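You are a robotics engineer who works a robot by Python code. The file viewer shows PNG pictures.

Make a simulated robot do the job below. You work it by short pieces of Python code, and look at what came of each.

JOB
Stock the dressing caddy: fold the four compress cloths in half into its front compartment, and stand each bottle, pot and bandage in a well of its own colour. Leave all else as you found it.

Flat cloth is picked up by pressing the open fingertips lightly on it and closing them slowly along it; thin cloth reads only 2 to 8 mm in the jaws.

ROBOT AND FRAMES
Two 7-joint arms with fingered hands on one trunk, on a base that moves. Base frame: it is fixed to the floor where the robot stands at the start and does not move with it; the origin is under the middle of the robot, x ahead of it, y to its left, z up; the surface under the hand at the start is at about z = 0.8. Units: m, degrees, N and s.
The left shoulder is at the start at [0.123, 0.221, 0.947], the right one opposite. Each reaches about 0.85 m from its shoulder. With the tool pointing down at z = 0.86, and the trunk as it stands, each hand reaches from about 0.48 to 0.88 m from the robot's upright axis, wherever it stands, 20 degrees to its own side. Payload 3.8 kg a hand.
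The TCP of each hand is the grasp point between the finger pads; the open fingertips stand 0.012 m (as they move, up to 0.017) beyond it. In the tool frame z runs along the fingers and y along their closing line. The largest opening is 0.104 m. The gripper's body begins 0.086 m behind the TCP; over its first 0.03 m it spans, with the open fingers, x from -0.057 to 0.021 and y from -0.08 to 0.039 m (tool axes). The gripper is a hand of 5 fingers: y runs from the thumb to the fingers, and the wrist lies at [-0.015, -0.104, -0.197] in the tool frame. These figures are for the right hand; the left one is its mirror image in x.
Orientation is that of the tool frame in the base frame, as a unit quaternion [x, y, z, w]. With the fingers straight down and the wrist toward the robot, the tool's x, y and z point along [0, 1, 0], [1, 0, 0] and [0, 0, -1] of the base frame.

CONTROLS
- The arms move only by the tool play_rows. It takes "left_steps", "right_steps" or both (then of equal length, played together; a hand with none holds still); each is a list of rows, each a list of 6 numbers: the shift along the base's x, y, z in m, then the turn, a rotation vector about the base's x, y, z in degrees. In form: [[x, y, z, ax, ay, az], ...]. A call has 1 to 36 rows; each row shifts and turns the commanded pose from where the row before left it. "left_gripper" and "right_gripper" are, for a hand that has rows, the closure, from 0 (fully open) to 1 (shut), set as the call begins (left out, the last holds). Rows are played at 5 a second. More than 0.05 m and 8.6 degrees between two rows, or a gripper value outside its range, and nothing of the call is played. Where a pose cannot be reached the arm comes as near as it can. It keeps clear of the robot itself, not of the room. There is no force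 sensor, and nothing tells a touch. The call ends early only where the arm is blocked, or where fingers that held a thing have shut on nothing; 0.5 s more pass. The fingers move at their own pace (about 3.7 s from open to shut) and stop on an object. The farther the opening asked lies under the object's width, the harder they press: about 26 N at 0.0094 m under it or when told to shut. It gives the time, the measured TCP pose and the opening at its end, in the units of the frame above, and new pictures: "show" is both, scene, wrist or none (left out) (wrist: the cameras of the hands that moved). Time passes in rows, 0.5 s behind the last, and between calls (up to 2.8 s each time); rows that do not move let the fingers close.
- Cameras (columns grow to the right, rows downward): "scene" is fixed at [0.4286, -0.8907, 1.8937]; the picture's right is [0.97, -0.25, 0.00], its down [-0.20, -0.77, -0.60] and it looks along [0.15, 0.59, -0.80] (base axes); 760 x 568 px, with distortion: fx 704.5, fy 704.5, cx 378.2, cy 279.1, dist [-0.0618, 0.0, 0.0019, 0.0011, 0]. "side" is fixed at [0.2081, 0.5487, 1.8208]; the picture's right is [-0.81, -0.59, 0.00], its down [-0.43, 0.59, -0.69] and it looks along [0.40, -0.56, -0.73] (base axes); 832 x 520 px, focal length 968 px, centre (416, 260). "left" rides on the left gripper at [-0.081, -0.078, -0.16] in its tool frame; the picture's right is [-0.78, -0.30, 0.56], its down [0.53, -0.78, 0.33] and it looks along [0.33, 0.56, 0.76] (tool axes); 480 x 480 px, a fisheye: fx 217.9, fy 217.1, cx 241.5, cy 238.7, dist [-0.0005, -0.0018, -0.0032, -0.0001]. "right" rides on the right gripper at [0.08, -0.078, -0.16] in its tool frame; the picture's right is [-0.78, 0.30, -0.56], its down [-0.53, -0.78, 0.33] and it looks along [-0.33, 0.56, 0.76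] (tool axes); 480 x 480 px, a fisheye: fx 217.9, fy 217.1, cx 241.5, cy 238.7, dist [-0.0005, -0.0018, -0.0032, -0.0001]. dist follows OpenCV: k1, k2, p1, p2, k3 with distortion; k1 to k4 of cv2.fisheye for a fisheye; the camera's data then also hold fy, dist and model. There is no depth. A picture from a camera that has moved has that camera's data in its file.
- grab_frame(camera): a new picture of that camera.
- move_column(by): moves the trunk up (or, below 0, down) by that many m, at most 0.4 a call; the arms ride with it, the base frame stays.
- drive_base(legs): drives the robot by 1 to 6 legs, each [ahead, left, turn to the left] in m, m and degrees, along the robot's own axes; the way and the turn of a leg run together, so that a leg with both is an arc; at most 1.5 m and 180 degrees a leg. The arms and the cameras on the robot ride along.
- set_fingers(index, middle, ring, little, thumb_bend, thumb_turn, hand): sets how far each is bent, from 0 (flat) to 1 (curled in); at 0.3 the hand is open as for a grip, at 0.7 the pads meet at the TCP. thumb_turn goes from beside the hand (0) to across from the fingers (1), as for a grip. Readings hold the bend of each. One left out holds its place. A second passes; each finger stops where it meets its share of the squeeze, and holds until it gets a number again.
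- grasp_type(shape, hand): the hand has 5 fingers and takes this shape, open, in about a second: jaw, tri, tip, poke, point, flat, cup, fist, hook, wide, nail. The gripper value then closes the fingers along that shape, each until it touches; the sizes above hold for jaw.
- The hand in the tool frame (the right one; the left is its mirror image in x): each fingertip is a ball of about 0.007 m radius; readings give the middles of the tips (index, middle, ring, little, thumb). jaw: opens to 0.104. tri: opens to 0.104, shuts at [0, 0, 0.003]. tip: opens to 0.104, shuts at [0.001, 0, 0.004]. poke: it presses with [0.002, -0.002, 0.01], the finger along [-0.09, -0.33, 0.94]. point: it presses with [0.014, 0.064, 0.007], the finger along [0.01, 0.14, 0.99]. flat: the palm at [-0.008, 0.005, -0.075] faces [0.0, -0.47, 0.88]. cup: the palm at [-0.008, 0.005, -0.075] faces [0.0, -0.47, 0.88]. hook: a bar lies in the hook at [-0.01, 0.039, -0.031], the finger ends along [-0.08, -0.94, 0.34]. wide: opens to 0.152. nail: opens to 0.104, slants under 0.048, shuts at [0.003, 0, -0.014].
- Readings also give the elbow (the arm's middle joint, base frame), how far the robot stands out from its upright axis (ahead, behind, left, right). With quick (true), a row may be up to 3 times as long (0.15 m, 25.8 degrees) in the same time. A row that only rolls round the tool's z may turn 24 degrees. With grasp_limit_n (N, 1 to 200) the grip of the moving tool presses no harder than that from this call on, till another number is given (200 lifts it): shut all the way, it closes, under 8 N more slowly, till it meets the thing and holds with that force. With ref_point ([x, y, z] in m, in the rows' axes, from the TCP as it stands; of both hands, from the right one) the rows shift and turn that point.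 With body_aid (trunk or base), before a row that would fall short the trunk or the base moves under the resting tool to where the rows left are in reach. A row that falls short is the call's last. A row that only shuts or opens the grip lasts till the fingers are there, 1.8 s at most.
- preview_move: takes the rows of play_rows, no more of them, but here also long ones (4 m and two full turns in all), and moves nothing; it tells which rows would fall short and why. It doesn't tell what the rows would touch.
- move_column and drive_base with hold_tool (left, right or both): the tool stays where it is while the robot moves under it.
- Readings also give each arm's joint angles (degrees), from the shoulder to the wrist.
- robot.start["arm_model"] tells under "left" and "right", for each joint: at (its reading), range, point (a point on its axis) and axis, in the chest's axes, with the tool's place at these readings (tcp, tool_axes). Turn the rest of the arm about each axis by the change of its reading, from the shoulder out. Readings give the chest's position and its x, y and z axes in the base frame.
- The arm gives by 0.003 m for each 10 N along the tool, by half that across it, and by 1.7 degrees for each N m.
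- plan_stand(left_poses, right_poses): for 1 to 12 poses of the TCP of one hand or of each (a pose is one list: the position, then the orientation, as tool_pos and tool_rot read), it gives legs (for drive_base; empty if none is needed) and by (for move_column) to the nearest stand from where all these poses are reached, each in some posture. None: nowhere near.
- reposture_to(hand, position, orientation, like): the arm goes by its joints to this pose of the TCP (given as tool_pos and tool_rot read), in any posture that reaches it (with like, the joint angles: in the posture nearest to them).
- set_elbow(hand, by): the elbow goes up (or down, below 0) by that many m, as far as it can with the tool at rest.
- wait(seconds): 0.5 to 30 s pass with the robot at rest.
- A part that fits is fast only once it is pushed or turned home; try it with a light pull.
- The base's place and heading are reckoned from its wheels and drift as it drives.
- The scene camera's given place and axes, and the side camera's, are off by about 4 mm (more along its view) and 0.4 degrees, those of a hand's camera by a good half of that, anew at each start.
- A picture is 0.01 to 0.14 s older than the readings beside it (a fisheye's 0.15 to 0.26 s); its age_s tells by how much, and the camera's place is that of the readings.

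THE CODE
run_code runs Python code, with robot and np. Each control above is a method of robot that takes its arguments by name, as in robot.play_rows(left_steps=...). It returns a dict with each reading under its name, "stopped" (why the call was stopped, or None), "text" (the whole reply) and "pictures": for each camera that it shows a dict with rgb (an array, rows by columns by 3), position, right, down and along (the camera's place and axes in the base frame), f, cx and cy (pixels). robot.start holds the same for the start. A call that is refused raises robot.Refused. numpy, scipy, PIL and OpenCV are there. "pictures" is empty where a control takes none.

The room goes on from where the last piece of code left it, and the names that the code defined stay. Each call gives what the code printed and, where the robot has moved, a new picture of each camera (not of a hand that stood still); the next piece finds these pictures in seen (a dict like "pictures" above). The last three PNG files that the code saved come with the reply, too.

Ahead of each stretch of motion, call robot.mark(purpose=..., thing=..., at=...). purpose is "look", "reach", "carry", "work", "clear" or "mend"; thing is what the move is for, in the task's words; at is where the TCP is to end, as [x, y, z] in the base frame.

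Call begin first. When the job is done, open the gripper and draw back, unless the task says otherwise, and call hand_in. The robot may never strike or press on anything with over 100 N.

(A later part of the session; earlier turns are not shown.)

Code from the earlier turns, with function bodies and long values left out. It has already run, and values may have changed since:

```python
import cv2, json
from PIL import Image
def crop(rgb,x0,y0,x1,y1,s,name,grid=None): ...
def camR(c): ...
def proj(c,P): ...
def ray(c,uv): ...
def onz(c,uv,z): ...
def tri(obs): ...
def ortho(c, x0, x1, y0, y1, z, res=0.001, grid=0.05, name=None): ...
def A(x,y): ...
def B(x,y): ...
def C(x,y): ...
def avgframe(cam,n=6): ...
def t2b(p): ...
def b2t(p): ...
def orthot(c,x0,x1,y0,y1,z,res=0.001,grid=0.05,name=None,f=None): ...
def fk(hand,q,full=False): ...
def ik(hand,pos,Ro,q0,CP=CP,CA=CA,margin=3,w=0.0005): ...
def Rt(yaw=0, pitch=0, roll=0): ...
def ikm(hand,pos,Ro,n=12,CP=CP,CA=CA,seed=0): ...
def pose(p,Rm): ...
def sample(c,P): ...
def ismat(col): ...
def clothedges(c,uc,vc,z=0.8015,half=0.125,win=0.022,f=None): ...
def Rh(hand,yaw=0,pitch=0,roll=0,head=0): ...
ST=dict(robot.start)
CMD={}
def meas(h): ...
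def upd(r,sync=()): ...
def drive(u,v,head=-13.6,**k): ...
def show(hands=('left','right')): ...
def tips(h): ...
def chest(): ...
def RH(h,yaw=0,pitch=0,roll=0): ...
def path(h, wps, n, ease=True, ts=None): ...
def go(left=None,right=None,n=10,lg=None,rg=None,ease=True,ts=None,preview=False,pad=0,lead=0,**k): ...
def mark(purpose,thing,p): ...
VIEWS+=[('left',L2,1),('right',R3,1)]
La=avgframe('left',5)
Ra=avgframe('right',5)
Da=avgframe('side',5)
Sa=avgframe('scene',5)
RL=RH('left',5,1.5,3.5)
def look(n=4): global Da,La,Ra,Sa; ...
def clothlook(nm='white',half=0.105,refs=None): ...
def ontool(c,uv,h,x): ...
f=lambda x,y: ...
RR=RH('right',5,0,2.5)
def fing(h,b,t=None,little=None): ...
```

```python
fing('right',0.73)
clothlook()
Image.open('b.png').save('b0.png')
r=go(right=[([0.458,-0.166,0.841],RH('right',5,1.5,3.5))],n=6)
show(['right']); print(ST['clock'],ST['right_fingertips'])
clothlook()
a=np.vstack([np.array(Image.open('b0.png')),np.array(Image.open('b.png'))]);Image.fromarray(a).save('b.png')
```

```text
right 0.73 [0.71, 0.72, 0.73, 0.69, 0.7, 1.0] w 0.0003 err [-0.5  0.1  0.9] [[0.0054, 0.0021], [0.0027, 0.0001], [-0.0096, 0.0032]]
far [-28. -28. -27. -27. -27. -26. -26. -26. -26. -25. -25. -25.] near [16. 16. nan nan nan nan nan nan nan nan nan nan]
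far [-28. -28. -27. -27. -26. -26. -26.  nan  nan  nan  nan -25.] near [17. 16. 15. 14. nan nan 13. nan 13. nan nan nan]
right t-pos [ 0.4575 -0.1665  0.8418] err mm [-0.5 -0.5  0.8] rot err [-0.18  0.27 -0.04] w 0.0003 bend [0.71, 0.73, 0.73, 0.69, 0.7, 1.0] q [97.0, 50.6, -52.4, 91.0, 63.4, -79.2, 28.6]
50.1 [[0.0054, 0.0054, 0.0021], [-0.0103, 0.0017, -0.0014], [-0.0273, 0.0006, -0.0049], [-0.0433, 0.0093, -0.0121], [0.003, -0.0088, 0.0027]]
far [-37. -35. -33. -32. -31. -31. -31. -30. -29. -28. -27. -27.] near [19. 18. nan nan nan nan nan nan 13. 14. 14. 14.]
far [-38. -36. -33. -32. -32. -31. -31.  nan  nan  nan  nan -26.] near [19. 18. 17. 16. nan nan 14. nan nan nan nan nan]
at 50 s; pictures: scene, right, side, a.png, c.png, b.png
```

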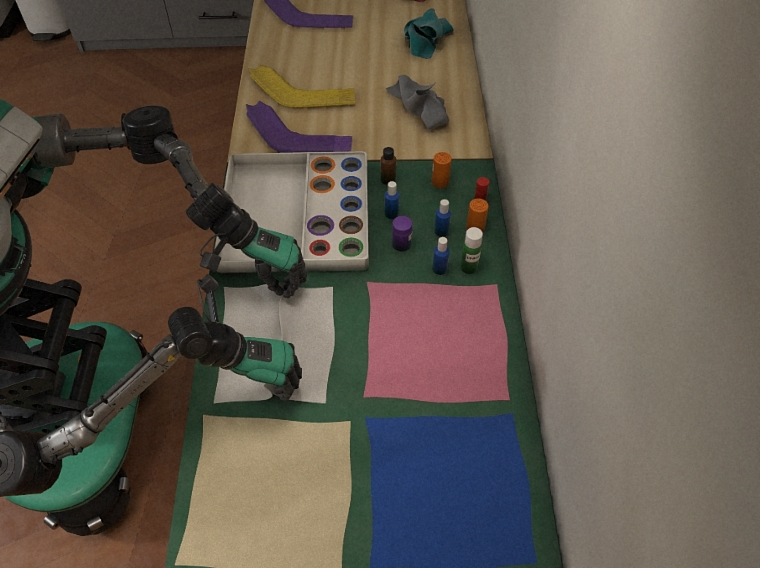

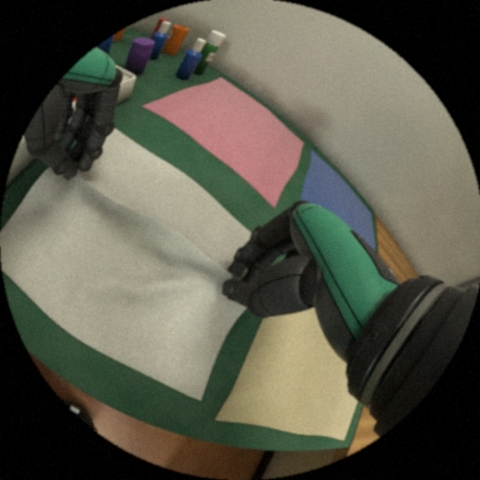

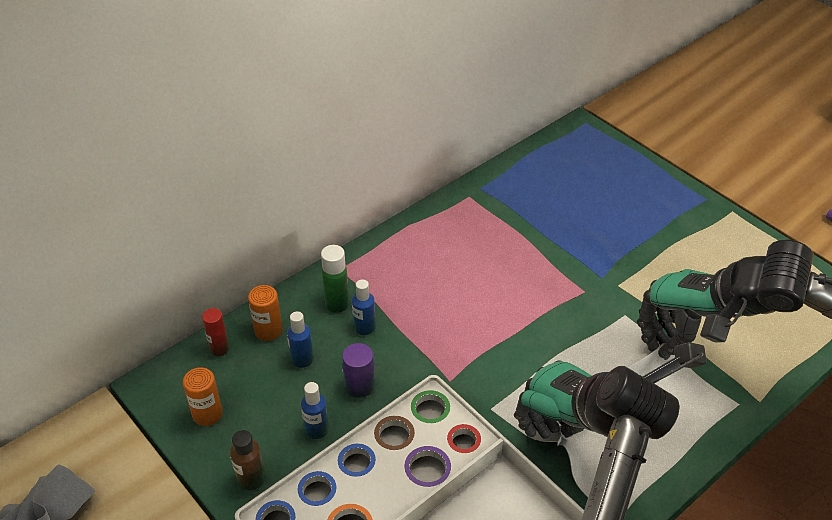

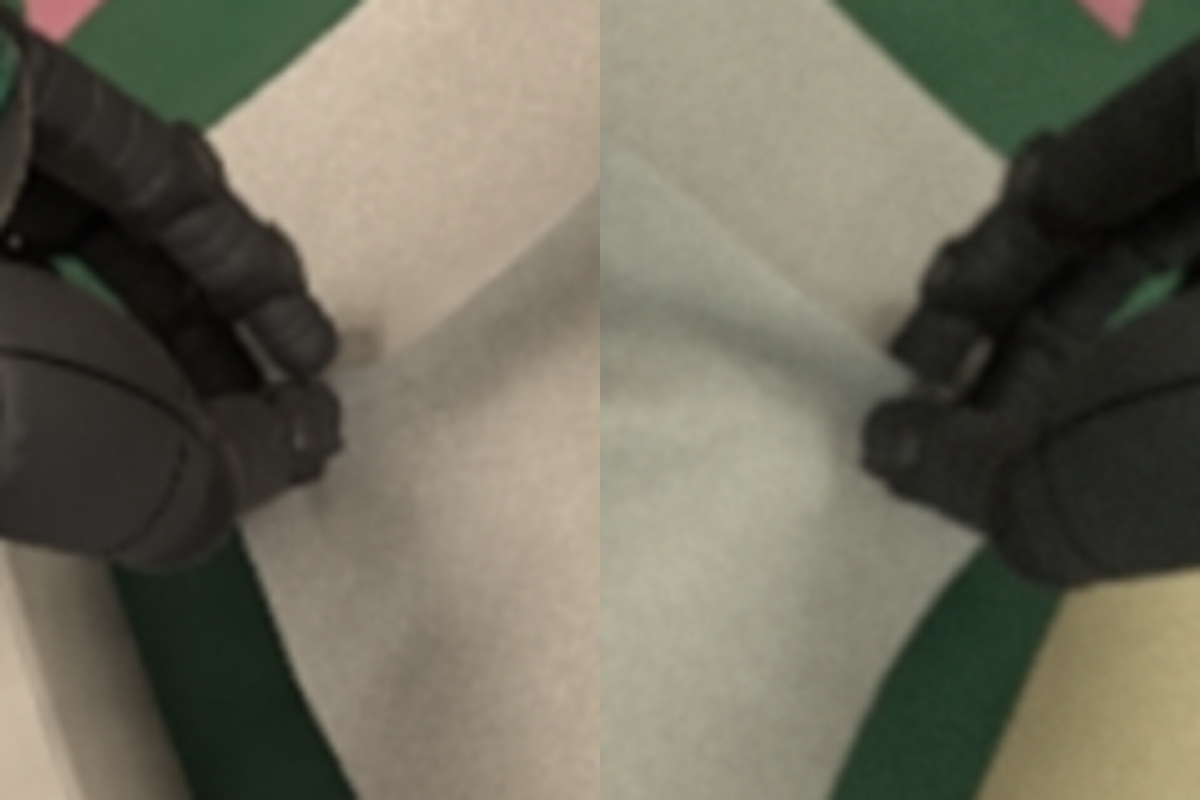

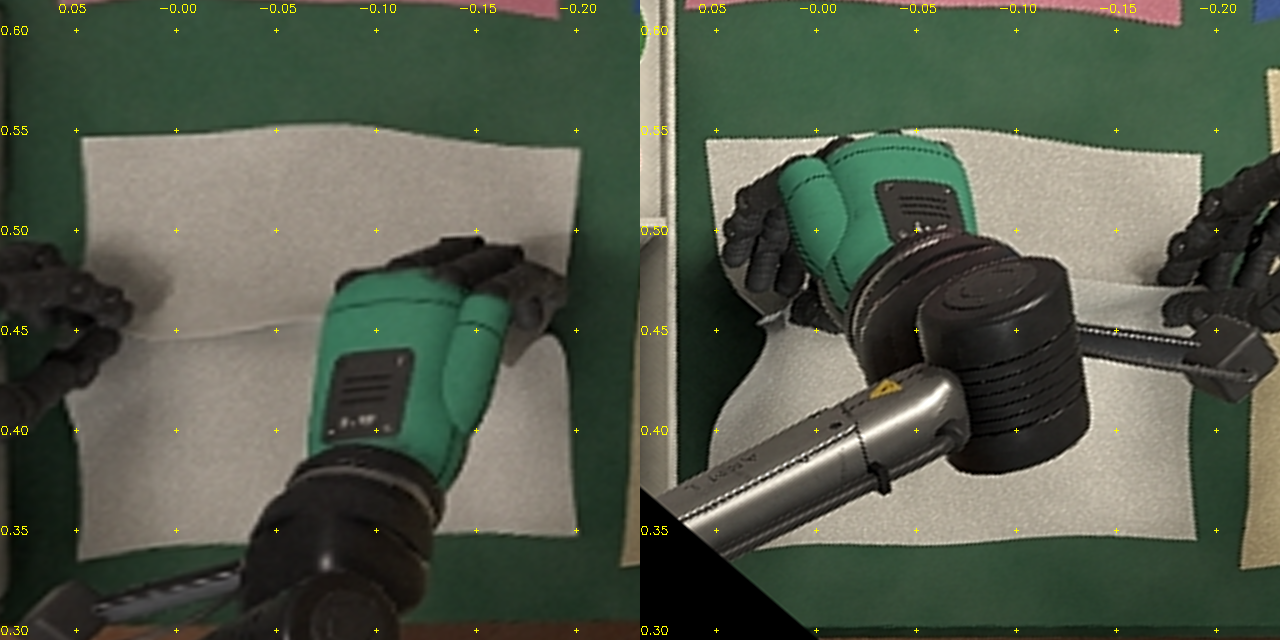

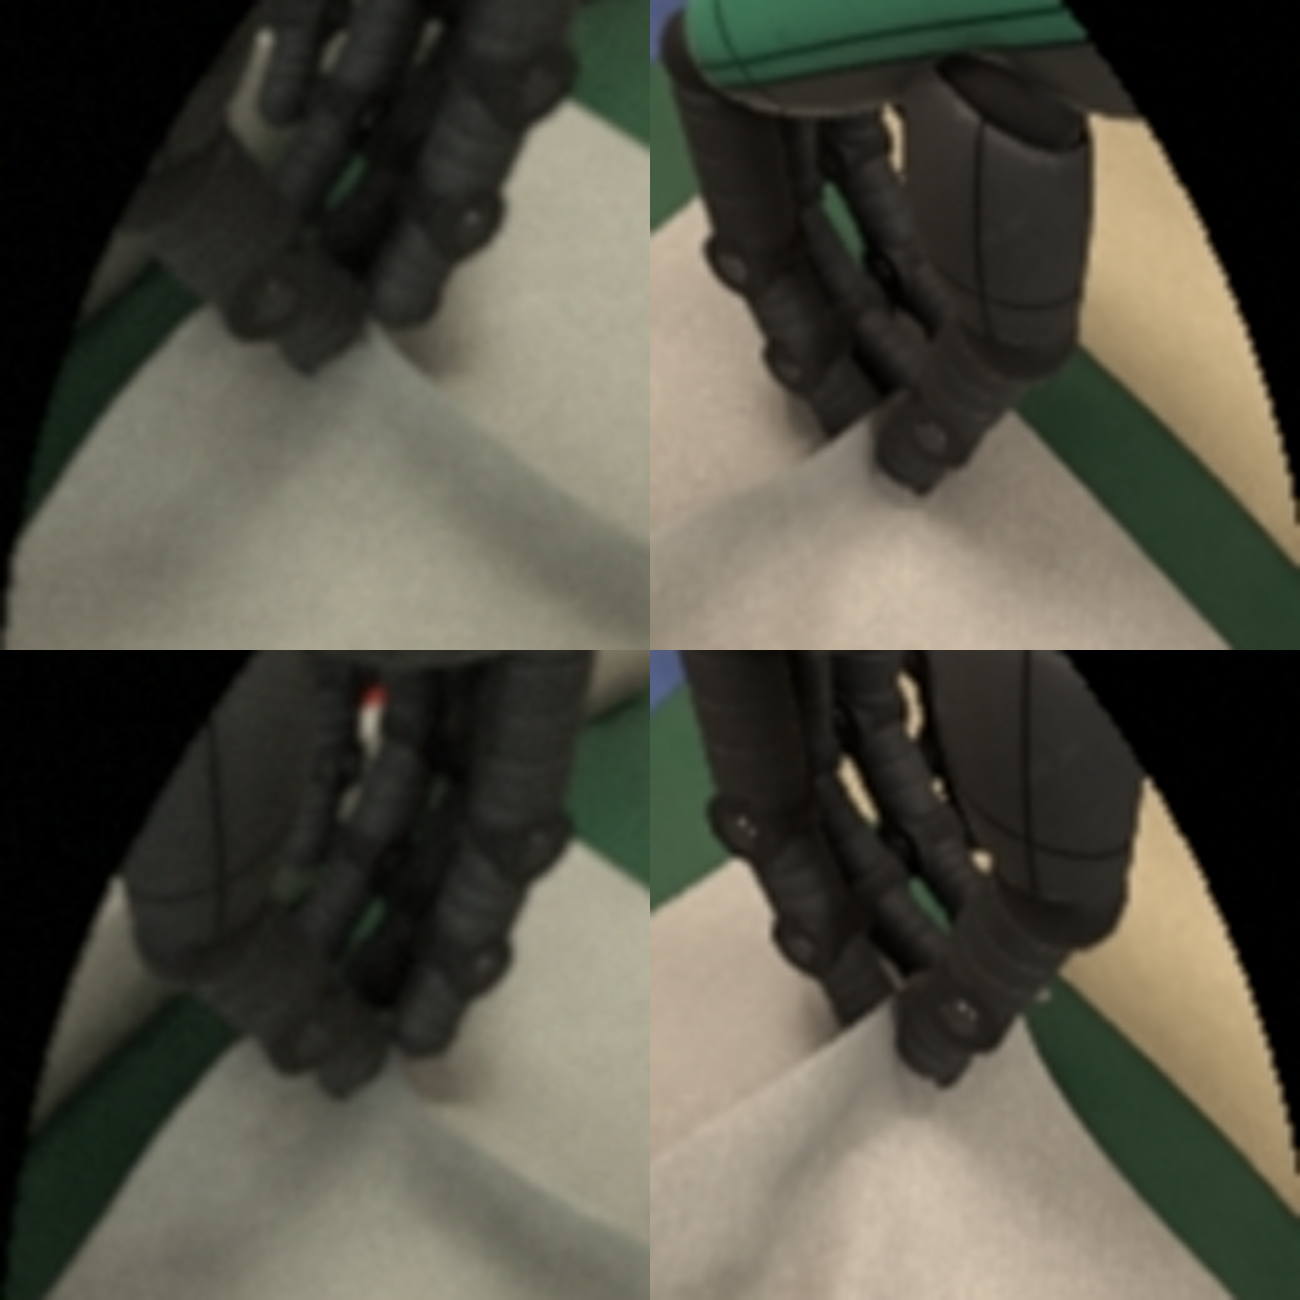

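```python
mark('work','fold white compress cloth',[0.457,0.0155,0.96])
r=go(left=[([0.457,0.0155,0.875],RL)],right=[([0.458,-0.166,0.875],None)],n=6)
show(); clothlook()
```

```text
left t-pos [0.4573 0.0149 0.8734] err mm [ 0.3 -0.6 -1.6] rot err [ 0.22 -0.13 -0.25] w 0.0 bend [0.71, 0.71, 0.72, 0.7, 0.69, 1.0] q [116.4, 7.7, -72.9, 70.4, 56.4, -82.9, 55.6]
right t-pos [ 0.4576 -0.1658  0.8752] err mm [-0.4  0.2  0.2] rot err [-0.2  -0.14 -0.05] w 0.0003 bend [0.71, 0.73, 0.73, 0.69, 0.7, 1.0] q [100.4, 49.1, -51.1, 89.3, 64.1, -82.8, 27.7]
far [ nan  nan  nan -52. -51. -50. -50. -50. -49. -47. -46. -44.] near [39. 38. 36. nan nan nan nan nan 31. 30. 29. 28.]
far [ nan  nan  nan  nan  nan  nan  nan  nan  nan  nan  nan -45.] near [39. 38. 36. 35. 34. 33. nan nan nan nan nan nan]
at 52 s; pictures: scene, right, left, side, a.png, b.png, c.png
```

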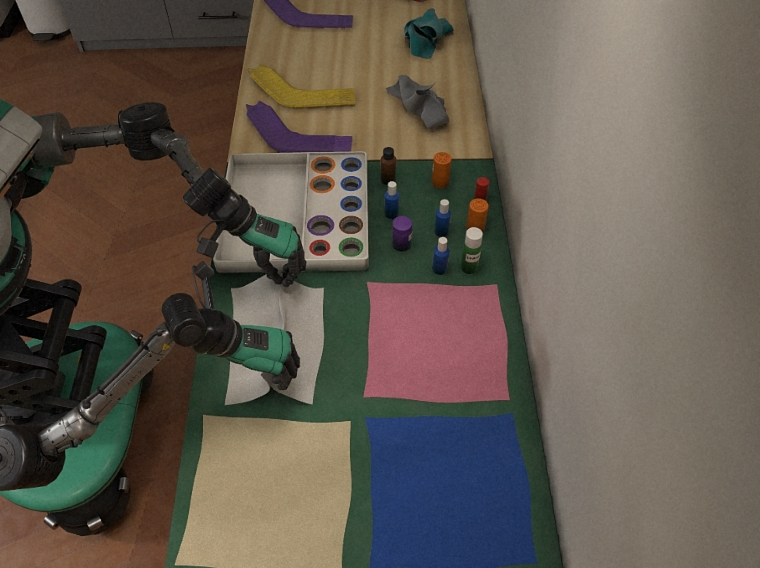

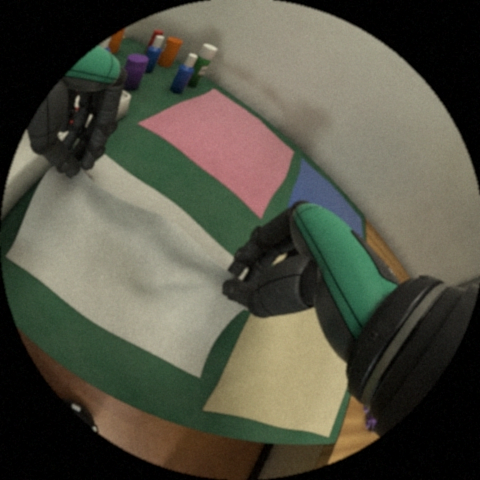

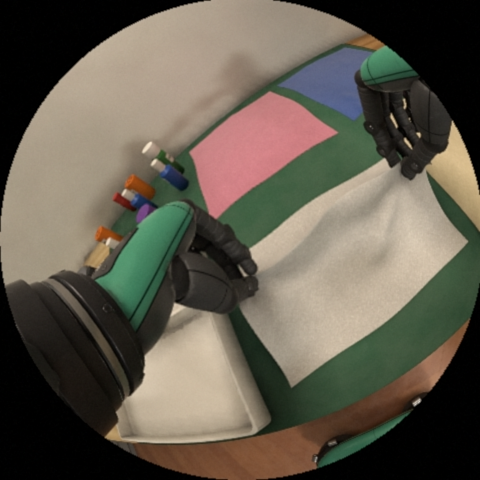

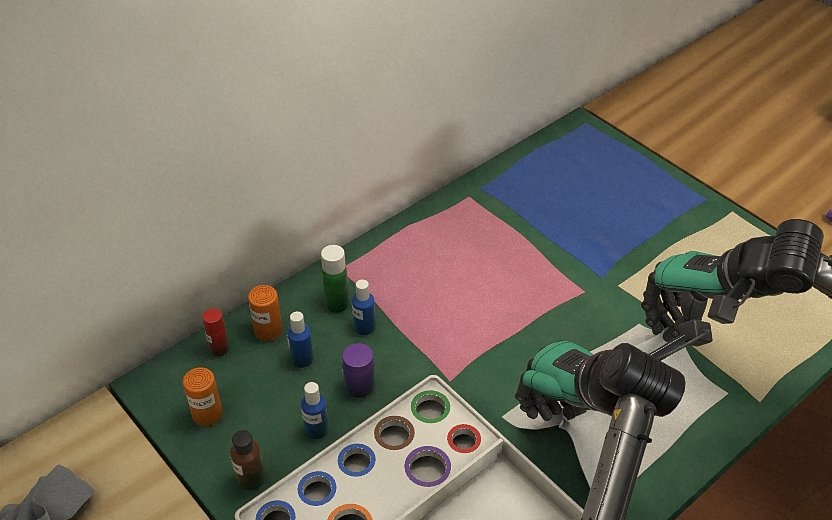

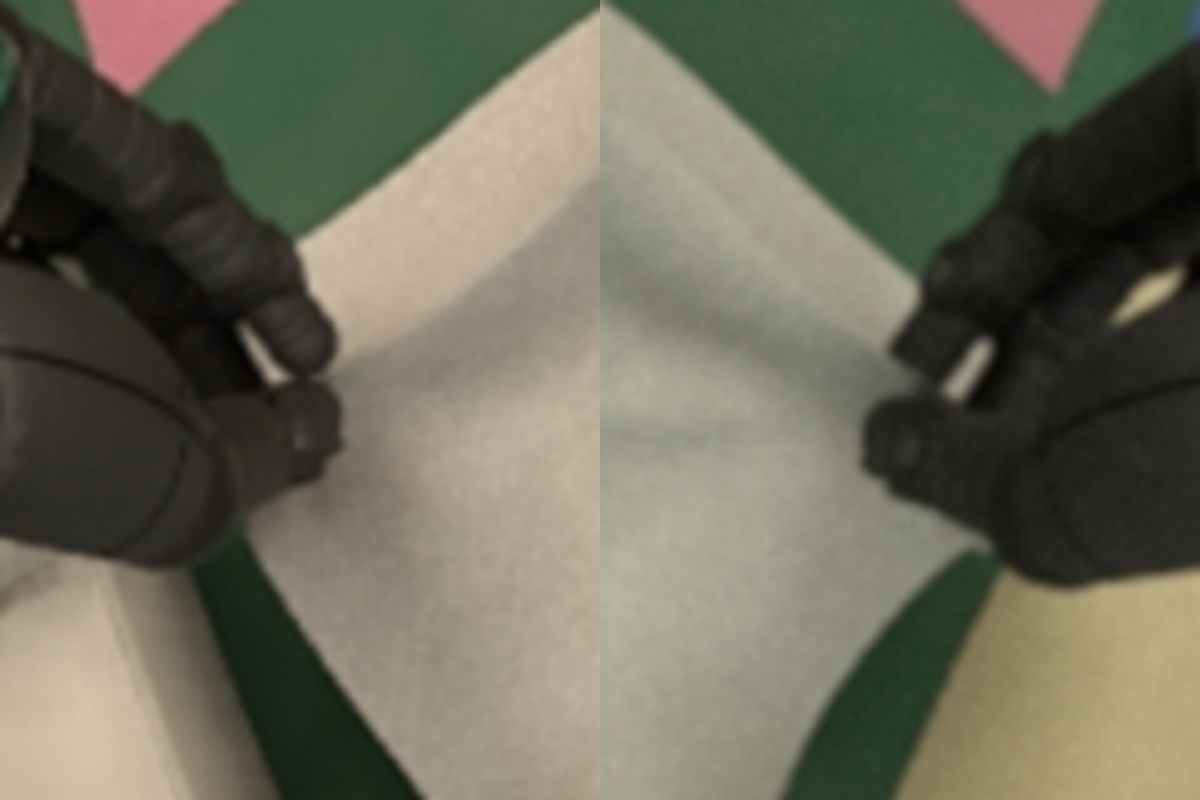

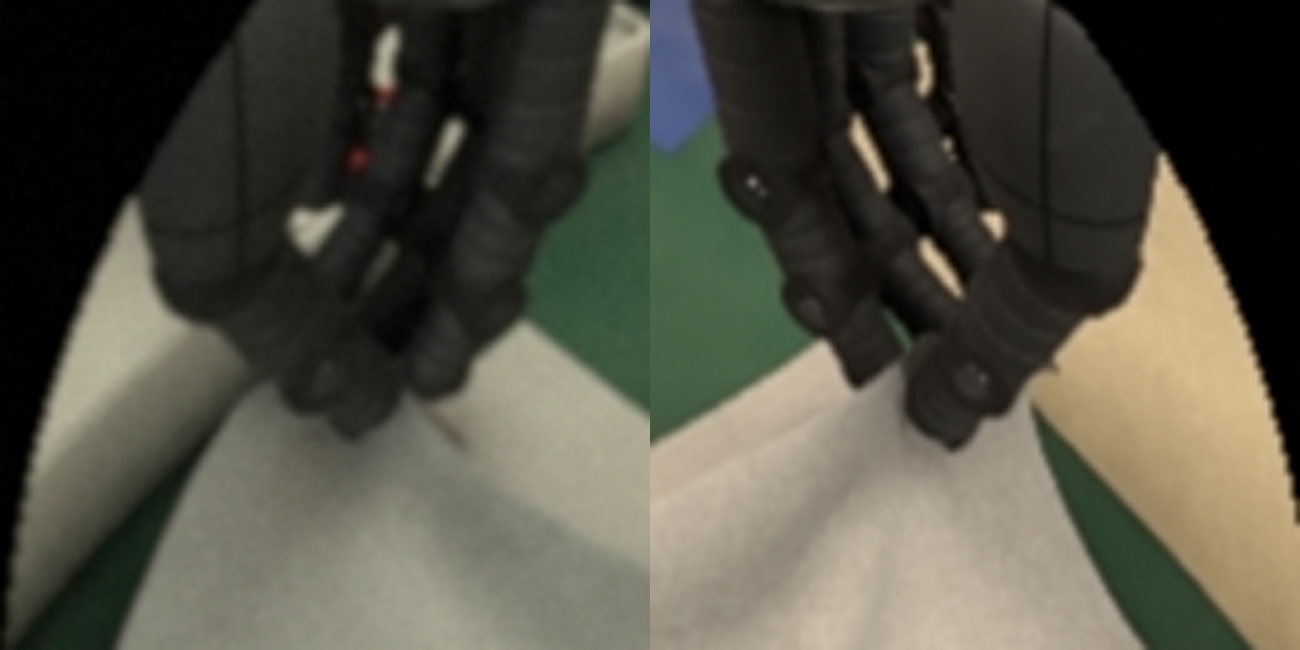

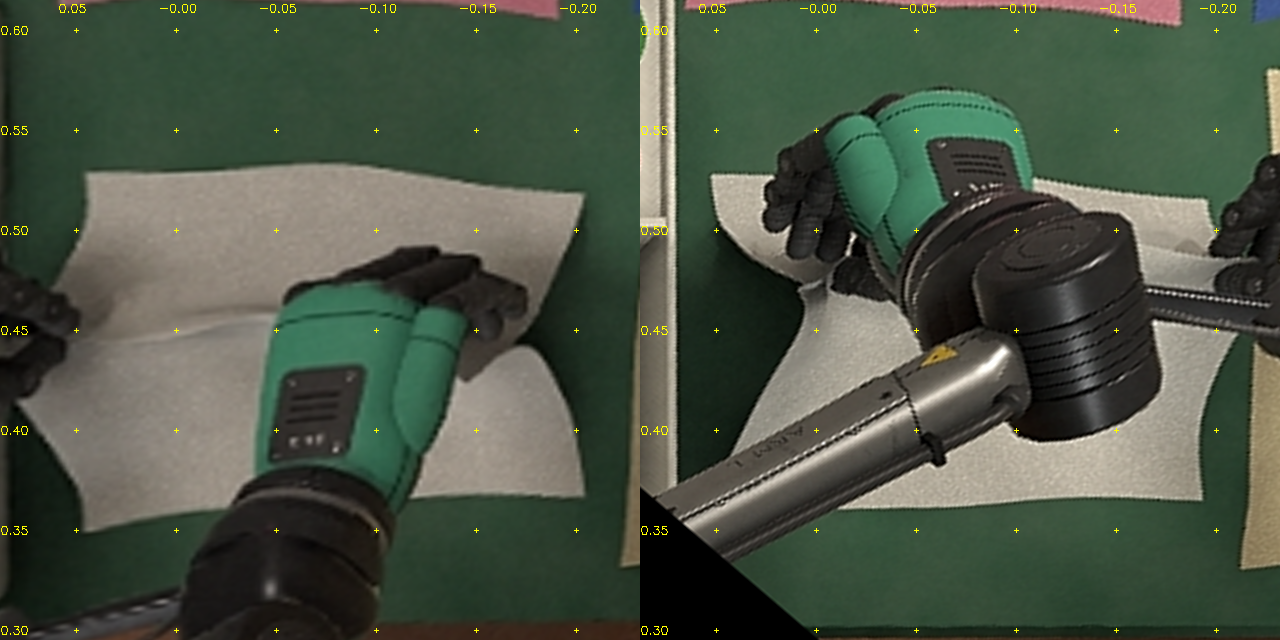

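```python
mark('carry','white compress cloth',[0.485,0.326,0.985])
dv=0.1815
wl=[([0.458,0.0155,0.955],None),([0.465,0.035,0.985],None),([0.485,0.235+dv/2,0.985],RH('left',5,6,3.5))]
wr=[([0.458,0.0155-dv,0.955],None),([0.465,0.035-dv,0.985],None),([0.485,0.235-dv/2,0.985],RH('right',5,6,3.5))]
go(left=wl,right=wr,n=26,ts=[0.36,0.52,1],preview=True)
r=go(left=wl,right=wr,n=26,ts=[0.36,0.52,1])
show(); look()
a=np.hstack([crop(Sa['rgb'],190,100,400,300,3,'a.png'),crop(Da['rgb'],300,320,560,520,3,'a.png')]);Image.fromarray(a).save('a.png')
a=np.hstack([crop(La['rgb'],180,100,480,440,2,'b.png'),crop(Ra['rgb'],0,100,300,440,2,'b.png')]);Image.fromarray(a).save('b.png')
```

```text
left max row [0.03  0.504]
right max row [0.03  0.504]
every row is in reach
left fingertips at the last pose, as now bent (base frame): [[0.553, 0.194, 0.982], [0.556, 0.211, 0.982], [0.56, 0.226, 0.985], [0.571, 0.241, 0.994], [0.541, 0.204, 0.979]]
right fingertips at the last pose, as now bent (base frame): [[0.511, 0.031, 0.984], [0.506, 0.016, 0.986], [0.501, -0.001, 0.988], [0.508, -0.018, 0.996], [0.497, 0.03, 0.981]]
left t-pos [0.4854 0.3253 0.9832] err mm [ 0.4 -0.5 -1.8] rot err [ 0.24 -0.16 -0.44] w 0.0 bend [0.71, 0.71, 0.72, 0.7, 0.69, 1.0] q [118.7, 42.4, -58.4, 75.2, 68.5, -84.1, 23.6]
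right t-pos [0.4852 0.1437 0.9849] err mm [ 0.2 -0.5 -0.1] rot err [-0.13  0.06 -0.04] w 0.0003 bend [0.71, 0.73, 0.73, 0.69, 0.7, 1.0] q [124.1, -0.1, -61.6, 53.9, 52.4, -86.3, 43.6]
at 58 s; pictures: scene, right, left, side, a.png, b.png
```

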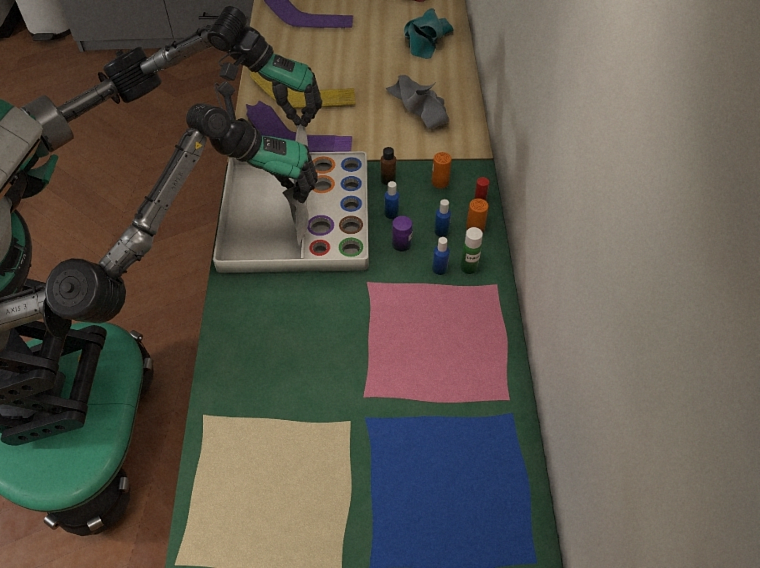

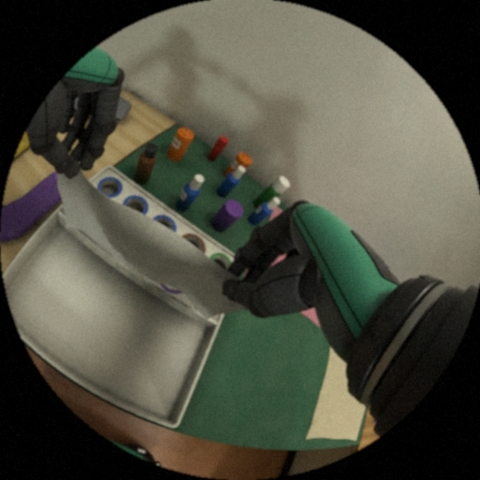

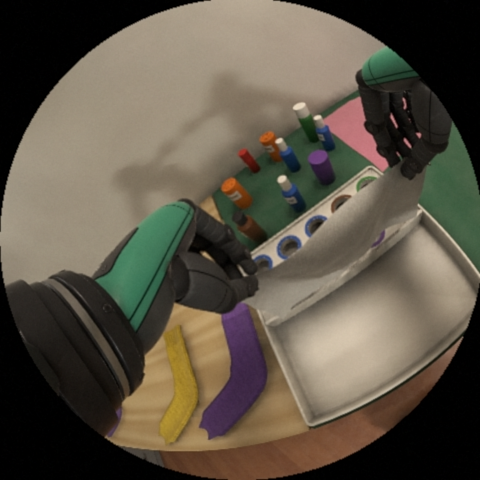

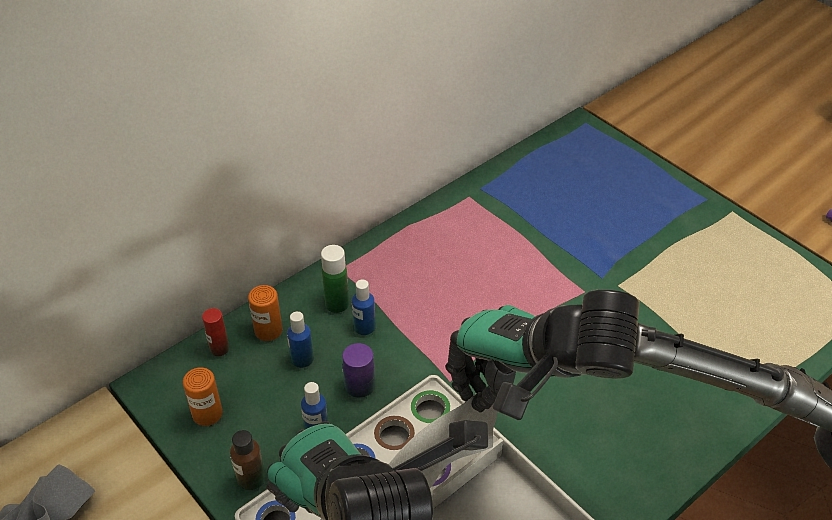

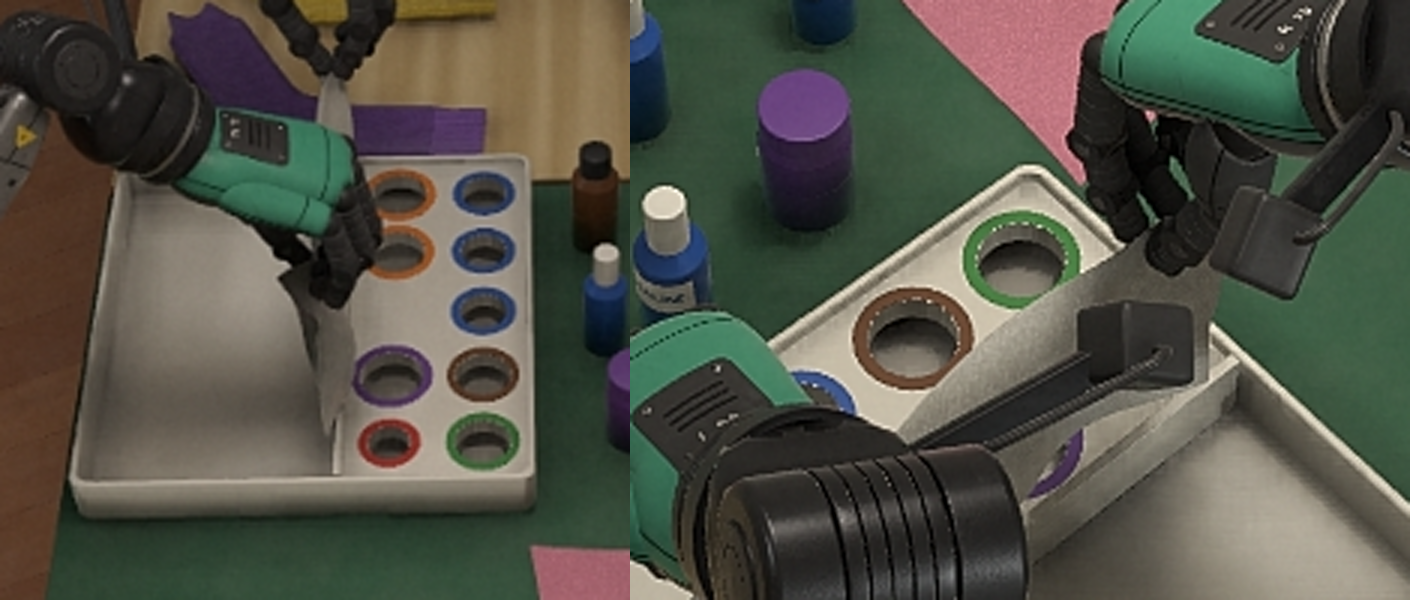

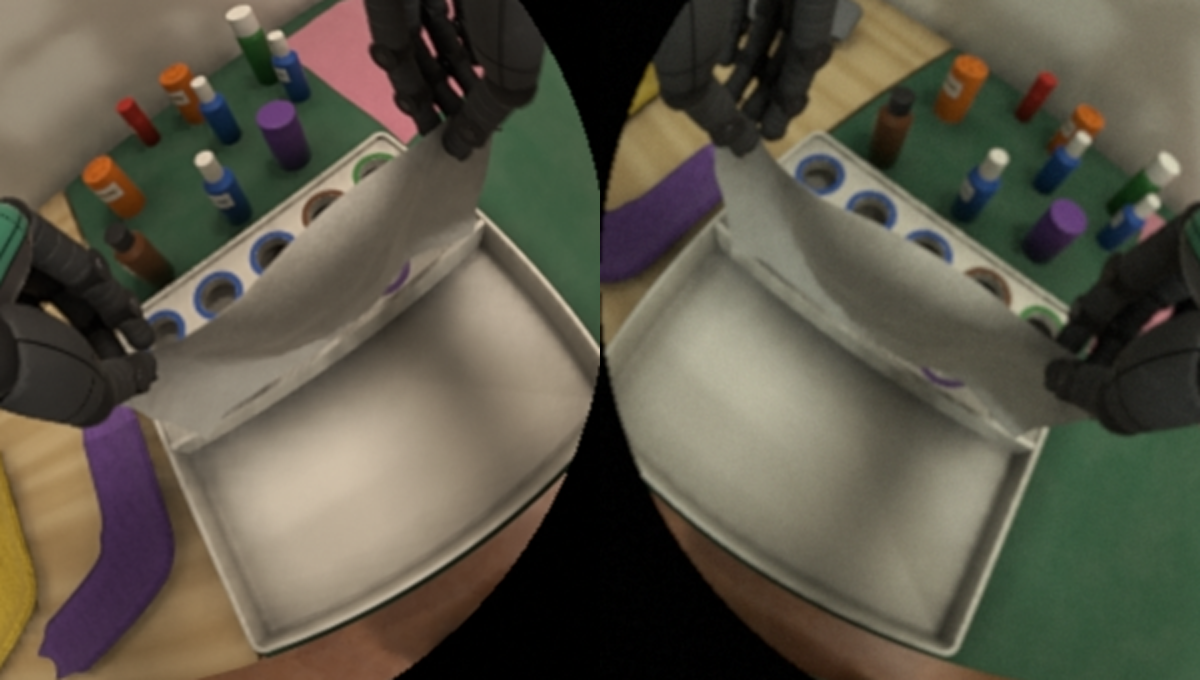

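```python
La=avgframe('left',8);Ra=avgframe('right',8);Sa=avgframe('scene',8);VIEWS+=[('left',La,1),('right',Ra,1)]
a=np.hstack([crop(La['rgb'],230,260,330,350,7,'a.png',10),crop(Ra['rgb'],30,160,130,250,7,'b.png',10)])
b=np.hstack([crop(La['rgb'],350,170,450,260,7,'a.png',10),crop(Ra['rgb'],150,260,250,350,7,'b.png',10)])
Image.fromarray(np.vstack([a,b])).save('a.png')
crop(Sa['rgb'],270,170,340,280,9,'b.png',10)
a=np.hstack([orthot(c,0.29,0.65,0.05,0.42,0.836,res=0.0006,grid=0.02) for c in(La,Ra)]);Image.fromarray(a).save('c.png')
```

```text
at 58 s; pictures: a.png, b.png, c.png
```

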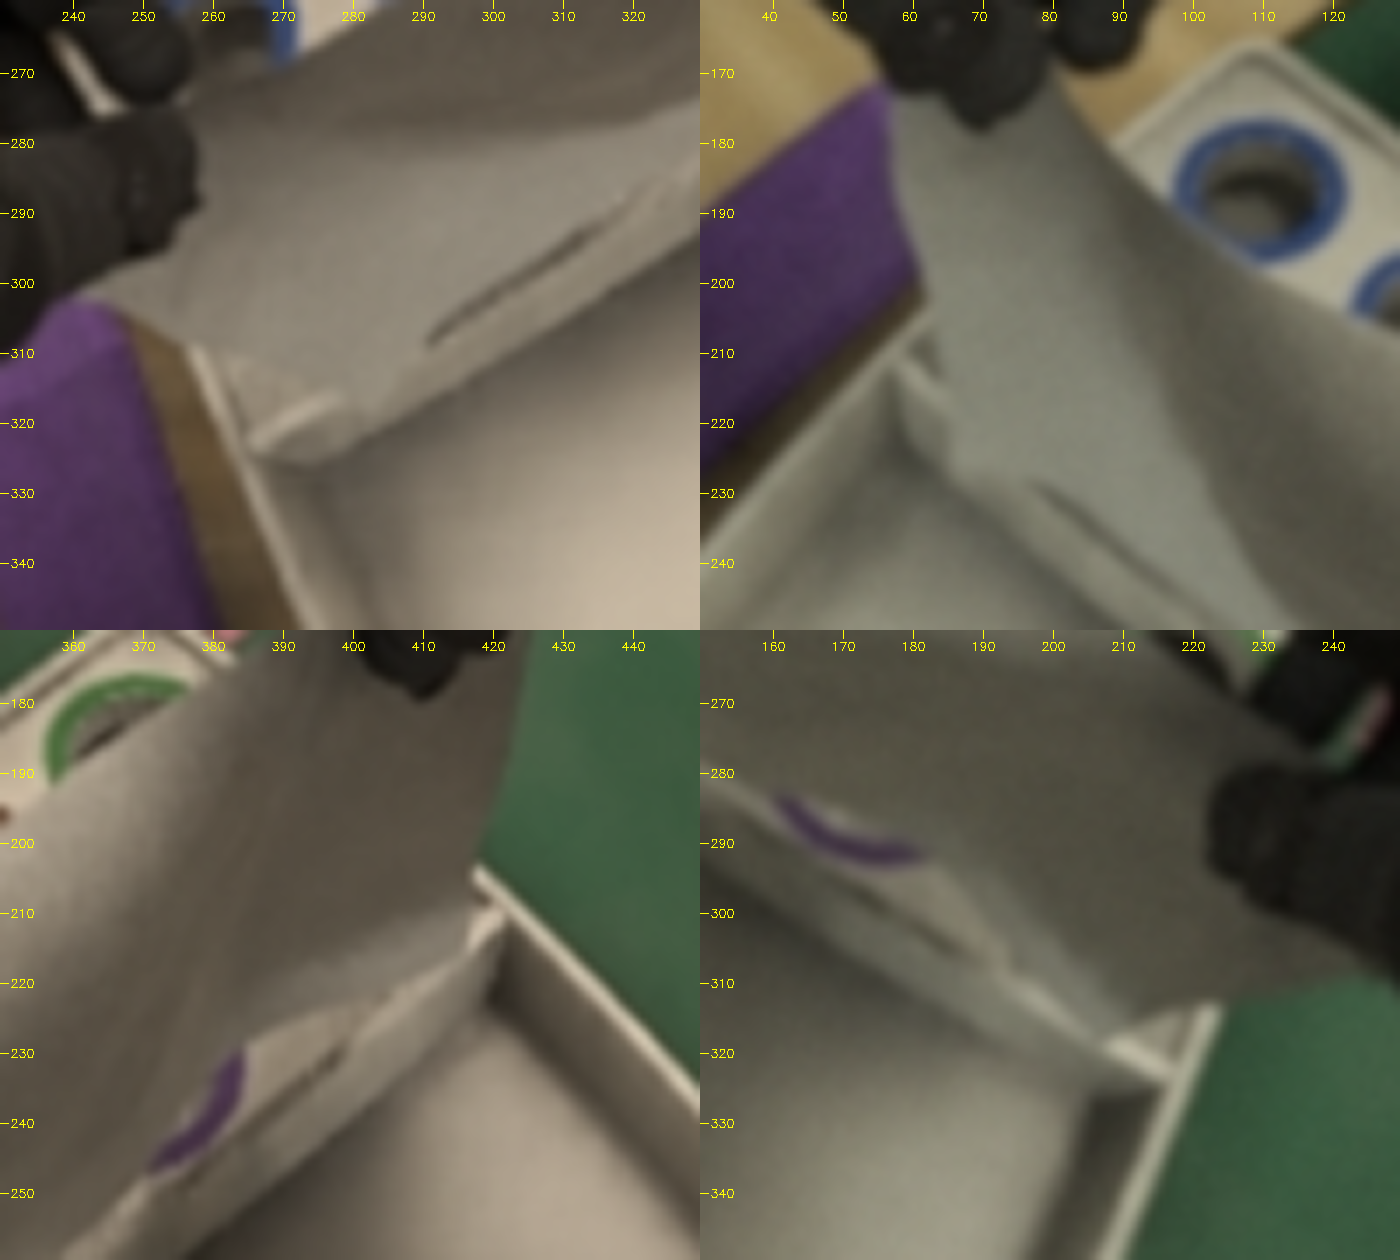

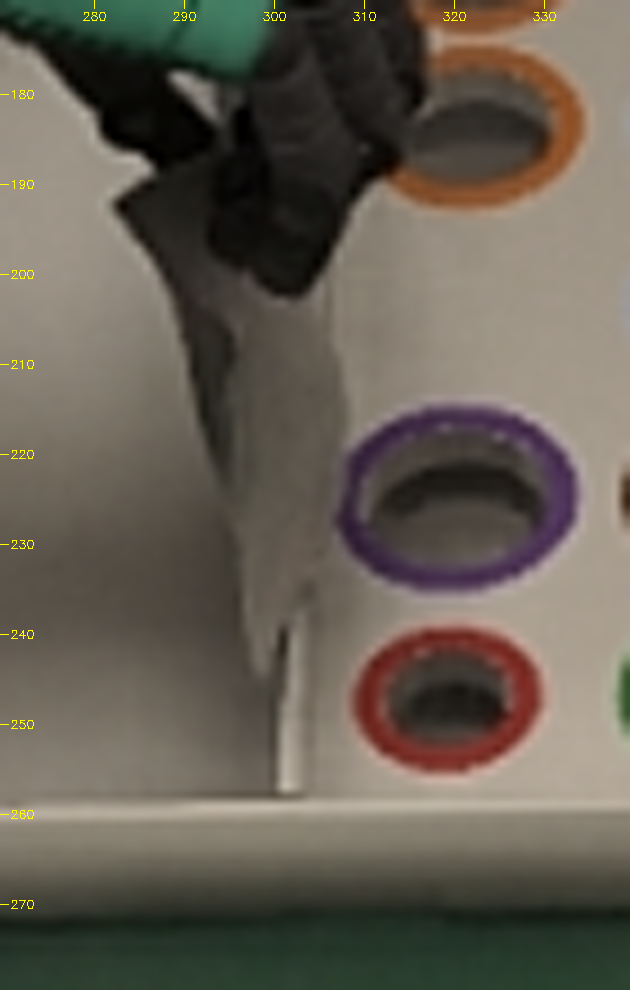

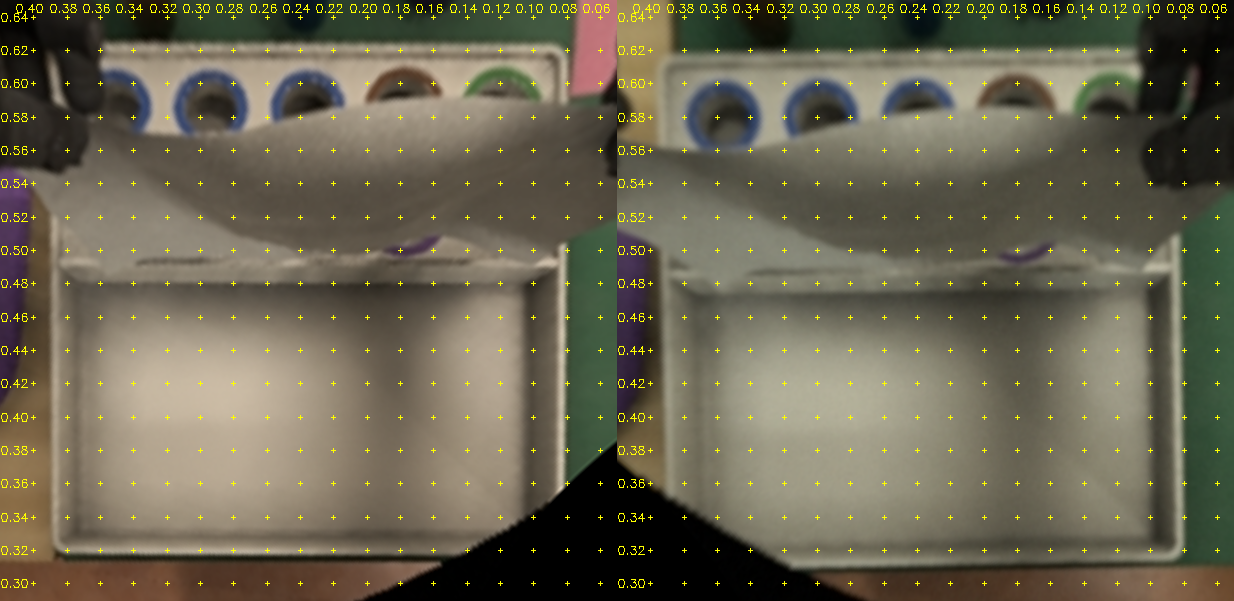

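```python
def two(pts,vc,dv,yaw=5,roll=3.5,du=(0,0),dz=(0,0)):
    return ([([u+du[0],vc+dv/2,z+dz[0]],RH('left',yaw,p,roll)) for u,z,p in pts],[([u+du[1],vc-dv/2,z+dz[1]],RH('right',yaw,p,roll)) for u,z,p in pts])
mark('carry','white compress cloth',[0.366,0.326,0.852])
wl,wr=two([(0.472,0.968,6),(0.466,0.942,7),(0.45,0.922,8),(0.406,0.885,12),(0.378,0.862,15)],0.236,dv,du=(0.002,-0.002))
r=go(left=wl,right=wr,n=20)
show()
def cadlook():
    look()
    a=np.hstack([crop(Sa['rgb'],190,130,340,290,4,'a.png'),cv2.resize(orthot(Sa,0.29,0.52,0.05,0.42,0.81,res=0.0004,grid=0.02),(1030,640))]);Image.fromarray(a).save('a.png')
    a=np.hstack([crop(La['rgb'],170,80,480,380,2,'b.png'),crop(Ra['rgb'],0,80,310,380,2,'b.png')]);Image.fromarray(a).save('b.png')
    a=np.vstack([orthot(c,0.29,0.52,0.05,0.42,0.812,res=0.0004,grid=0.02) for c in(La,Ra)]);Image.fromarray(a).save('c.png')
cadlook()
```

```text
left t-pos [0.3802 0.3268 0.8602] err mm [ 0.2  0.  -1.8] rot err [ 0.12 -0.15 -0.14] w 0.0 bend [0.71, 0.71, 0.72, 0.7, 0.69, 1.0] q [96.5, 73.2, -57.8, 121.2, 61.0, -65.0, 45.5]
right t-pos [0.3757 0.1454 0.8623] err mm [-0.3  0.2  0.3] rot err [-0.16  0.33 -0.38] w 0.0003 bend [0.71, 0.73, 0.73, 0.69, 0.7, 1.0] q [107.2, 18.2, -70.9, 104.8, 38.4, -91.3, 72.2]
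at 62 s; pictures: scene, right, left, side, a.png, b.png, c.png
```

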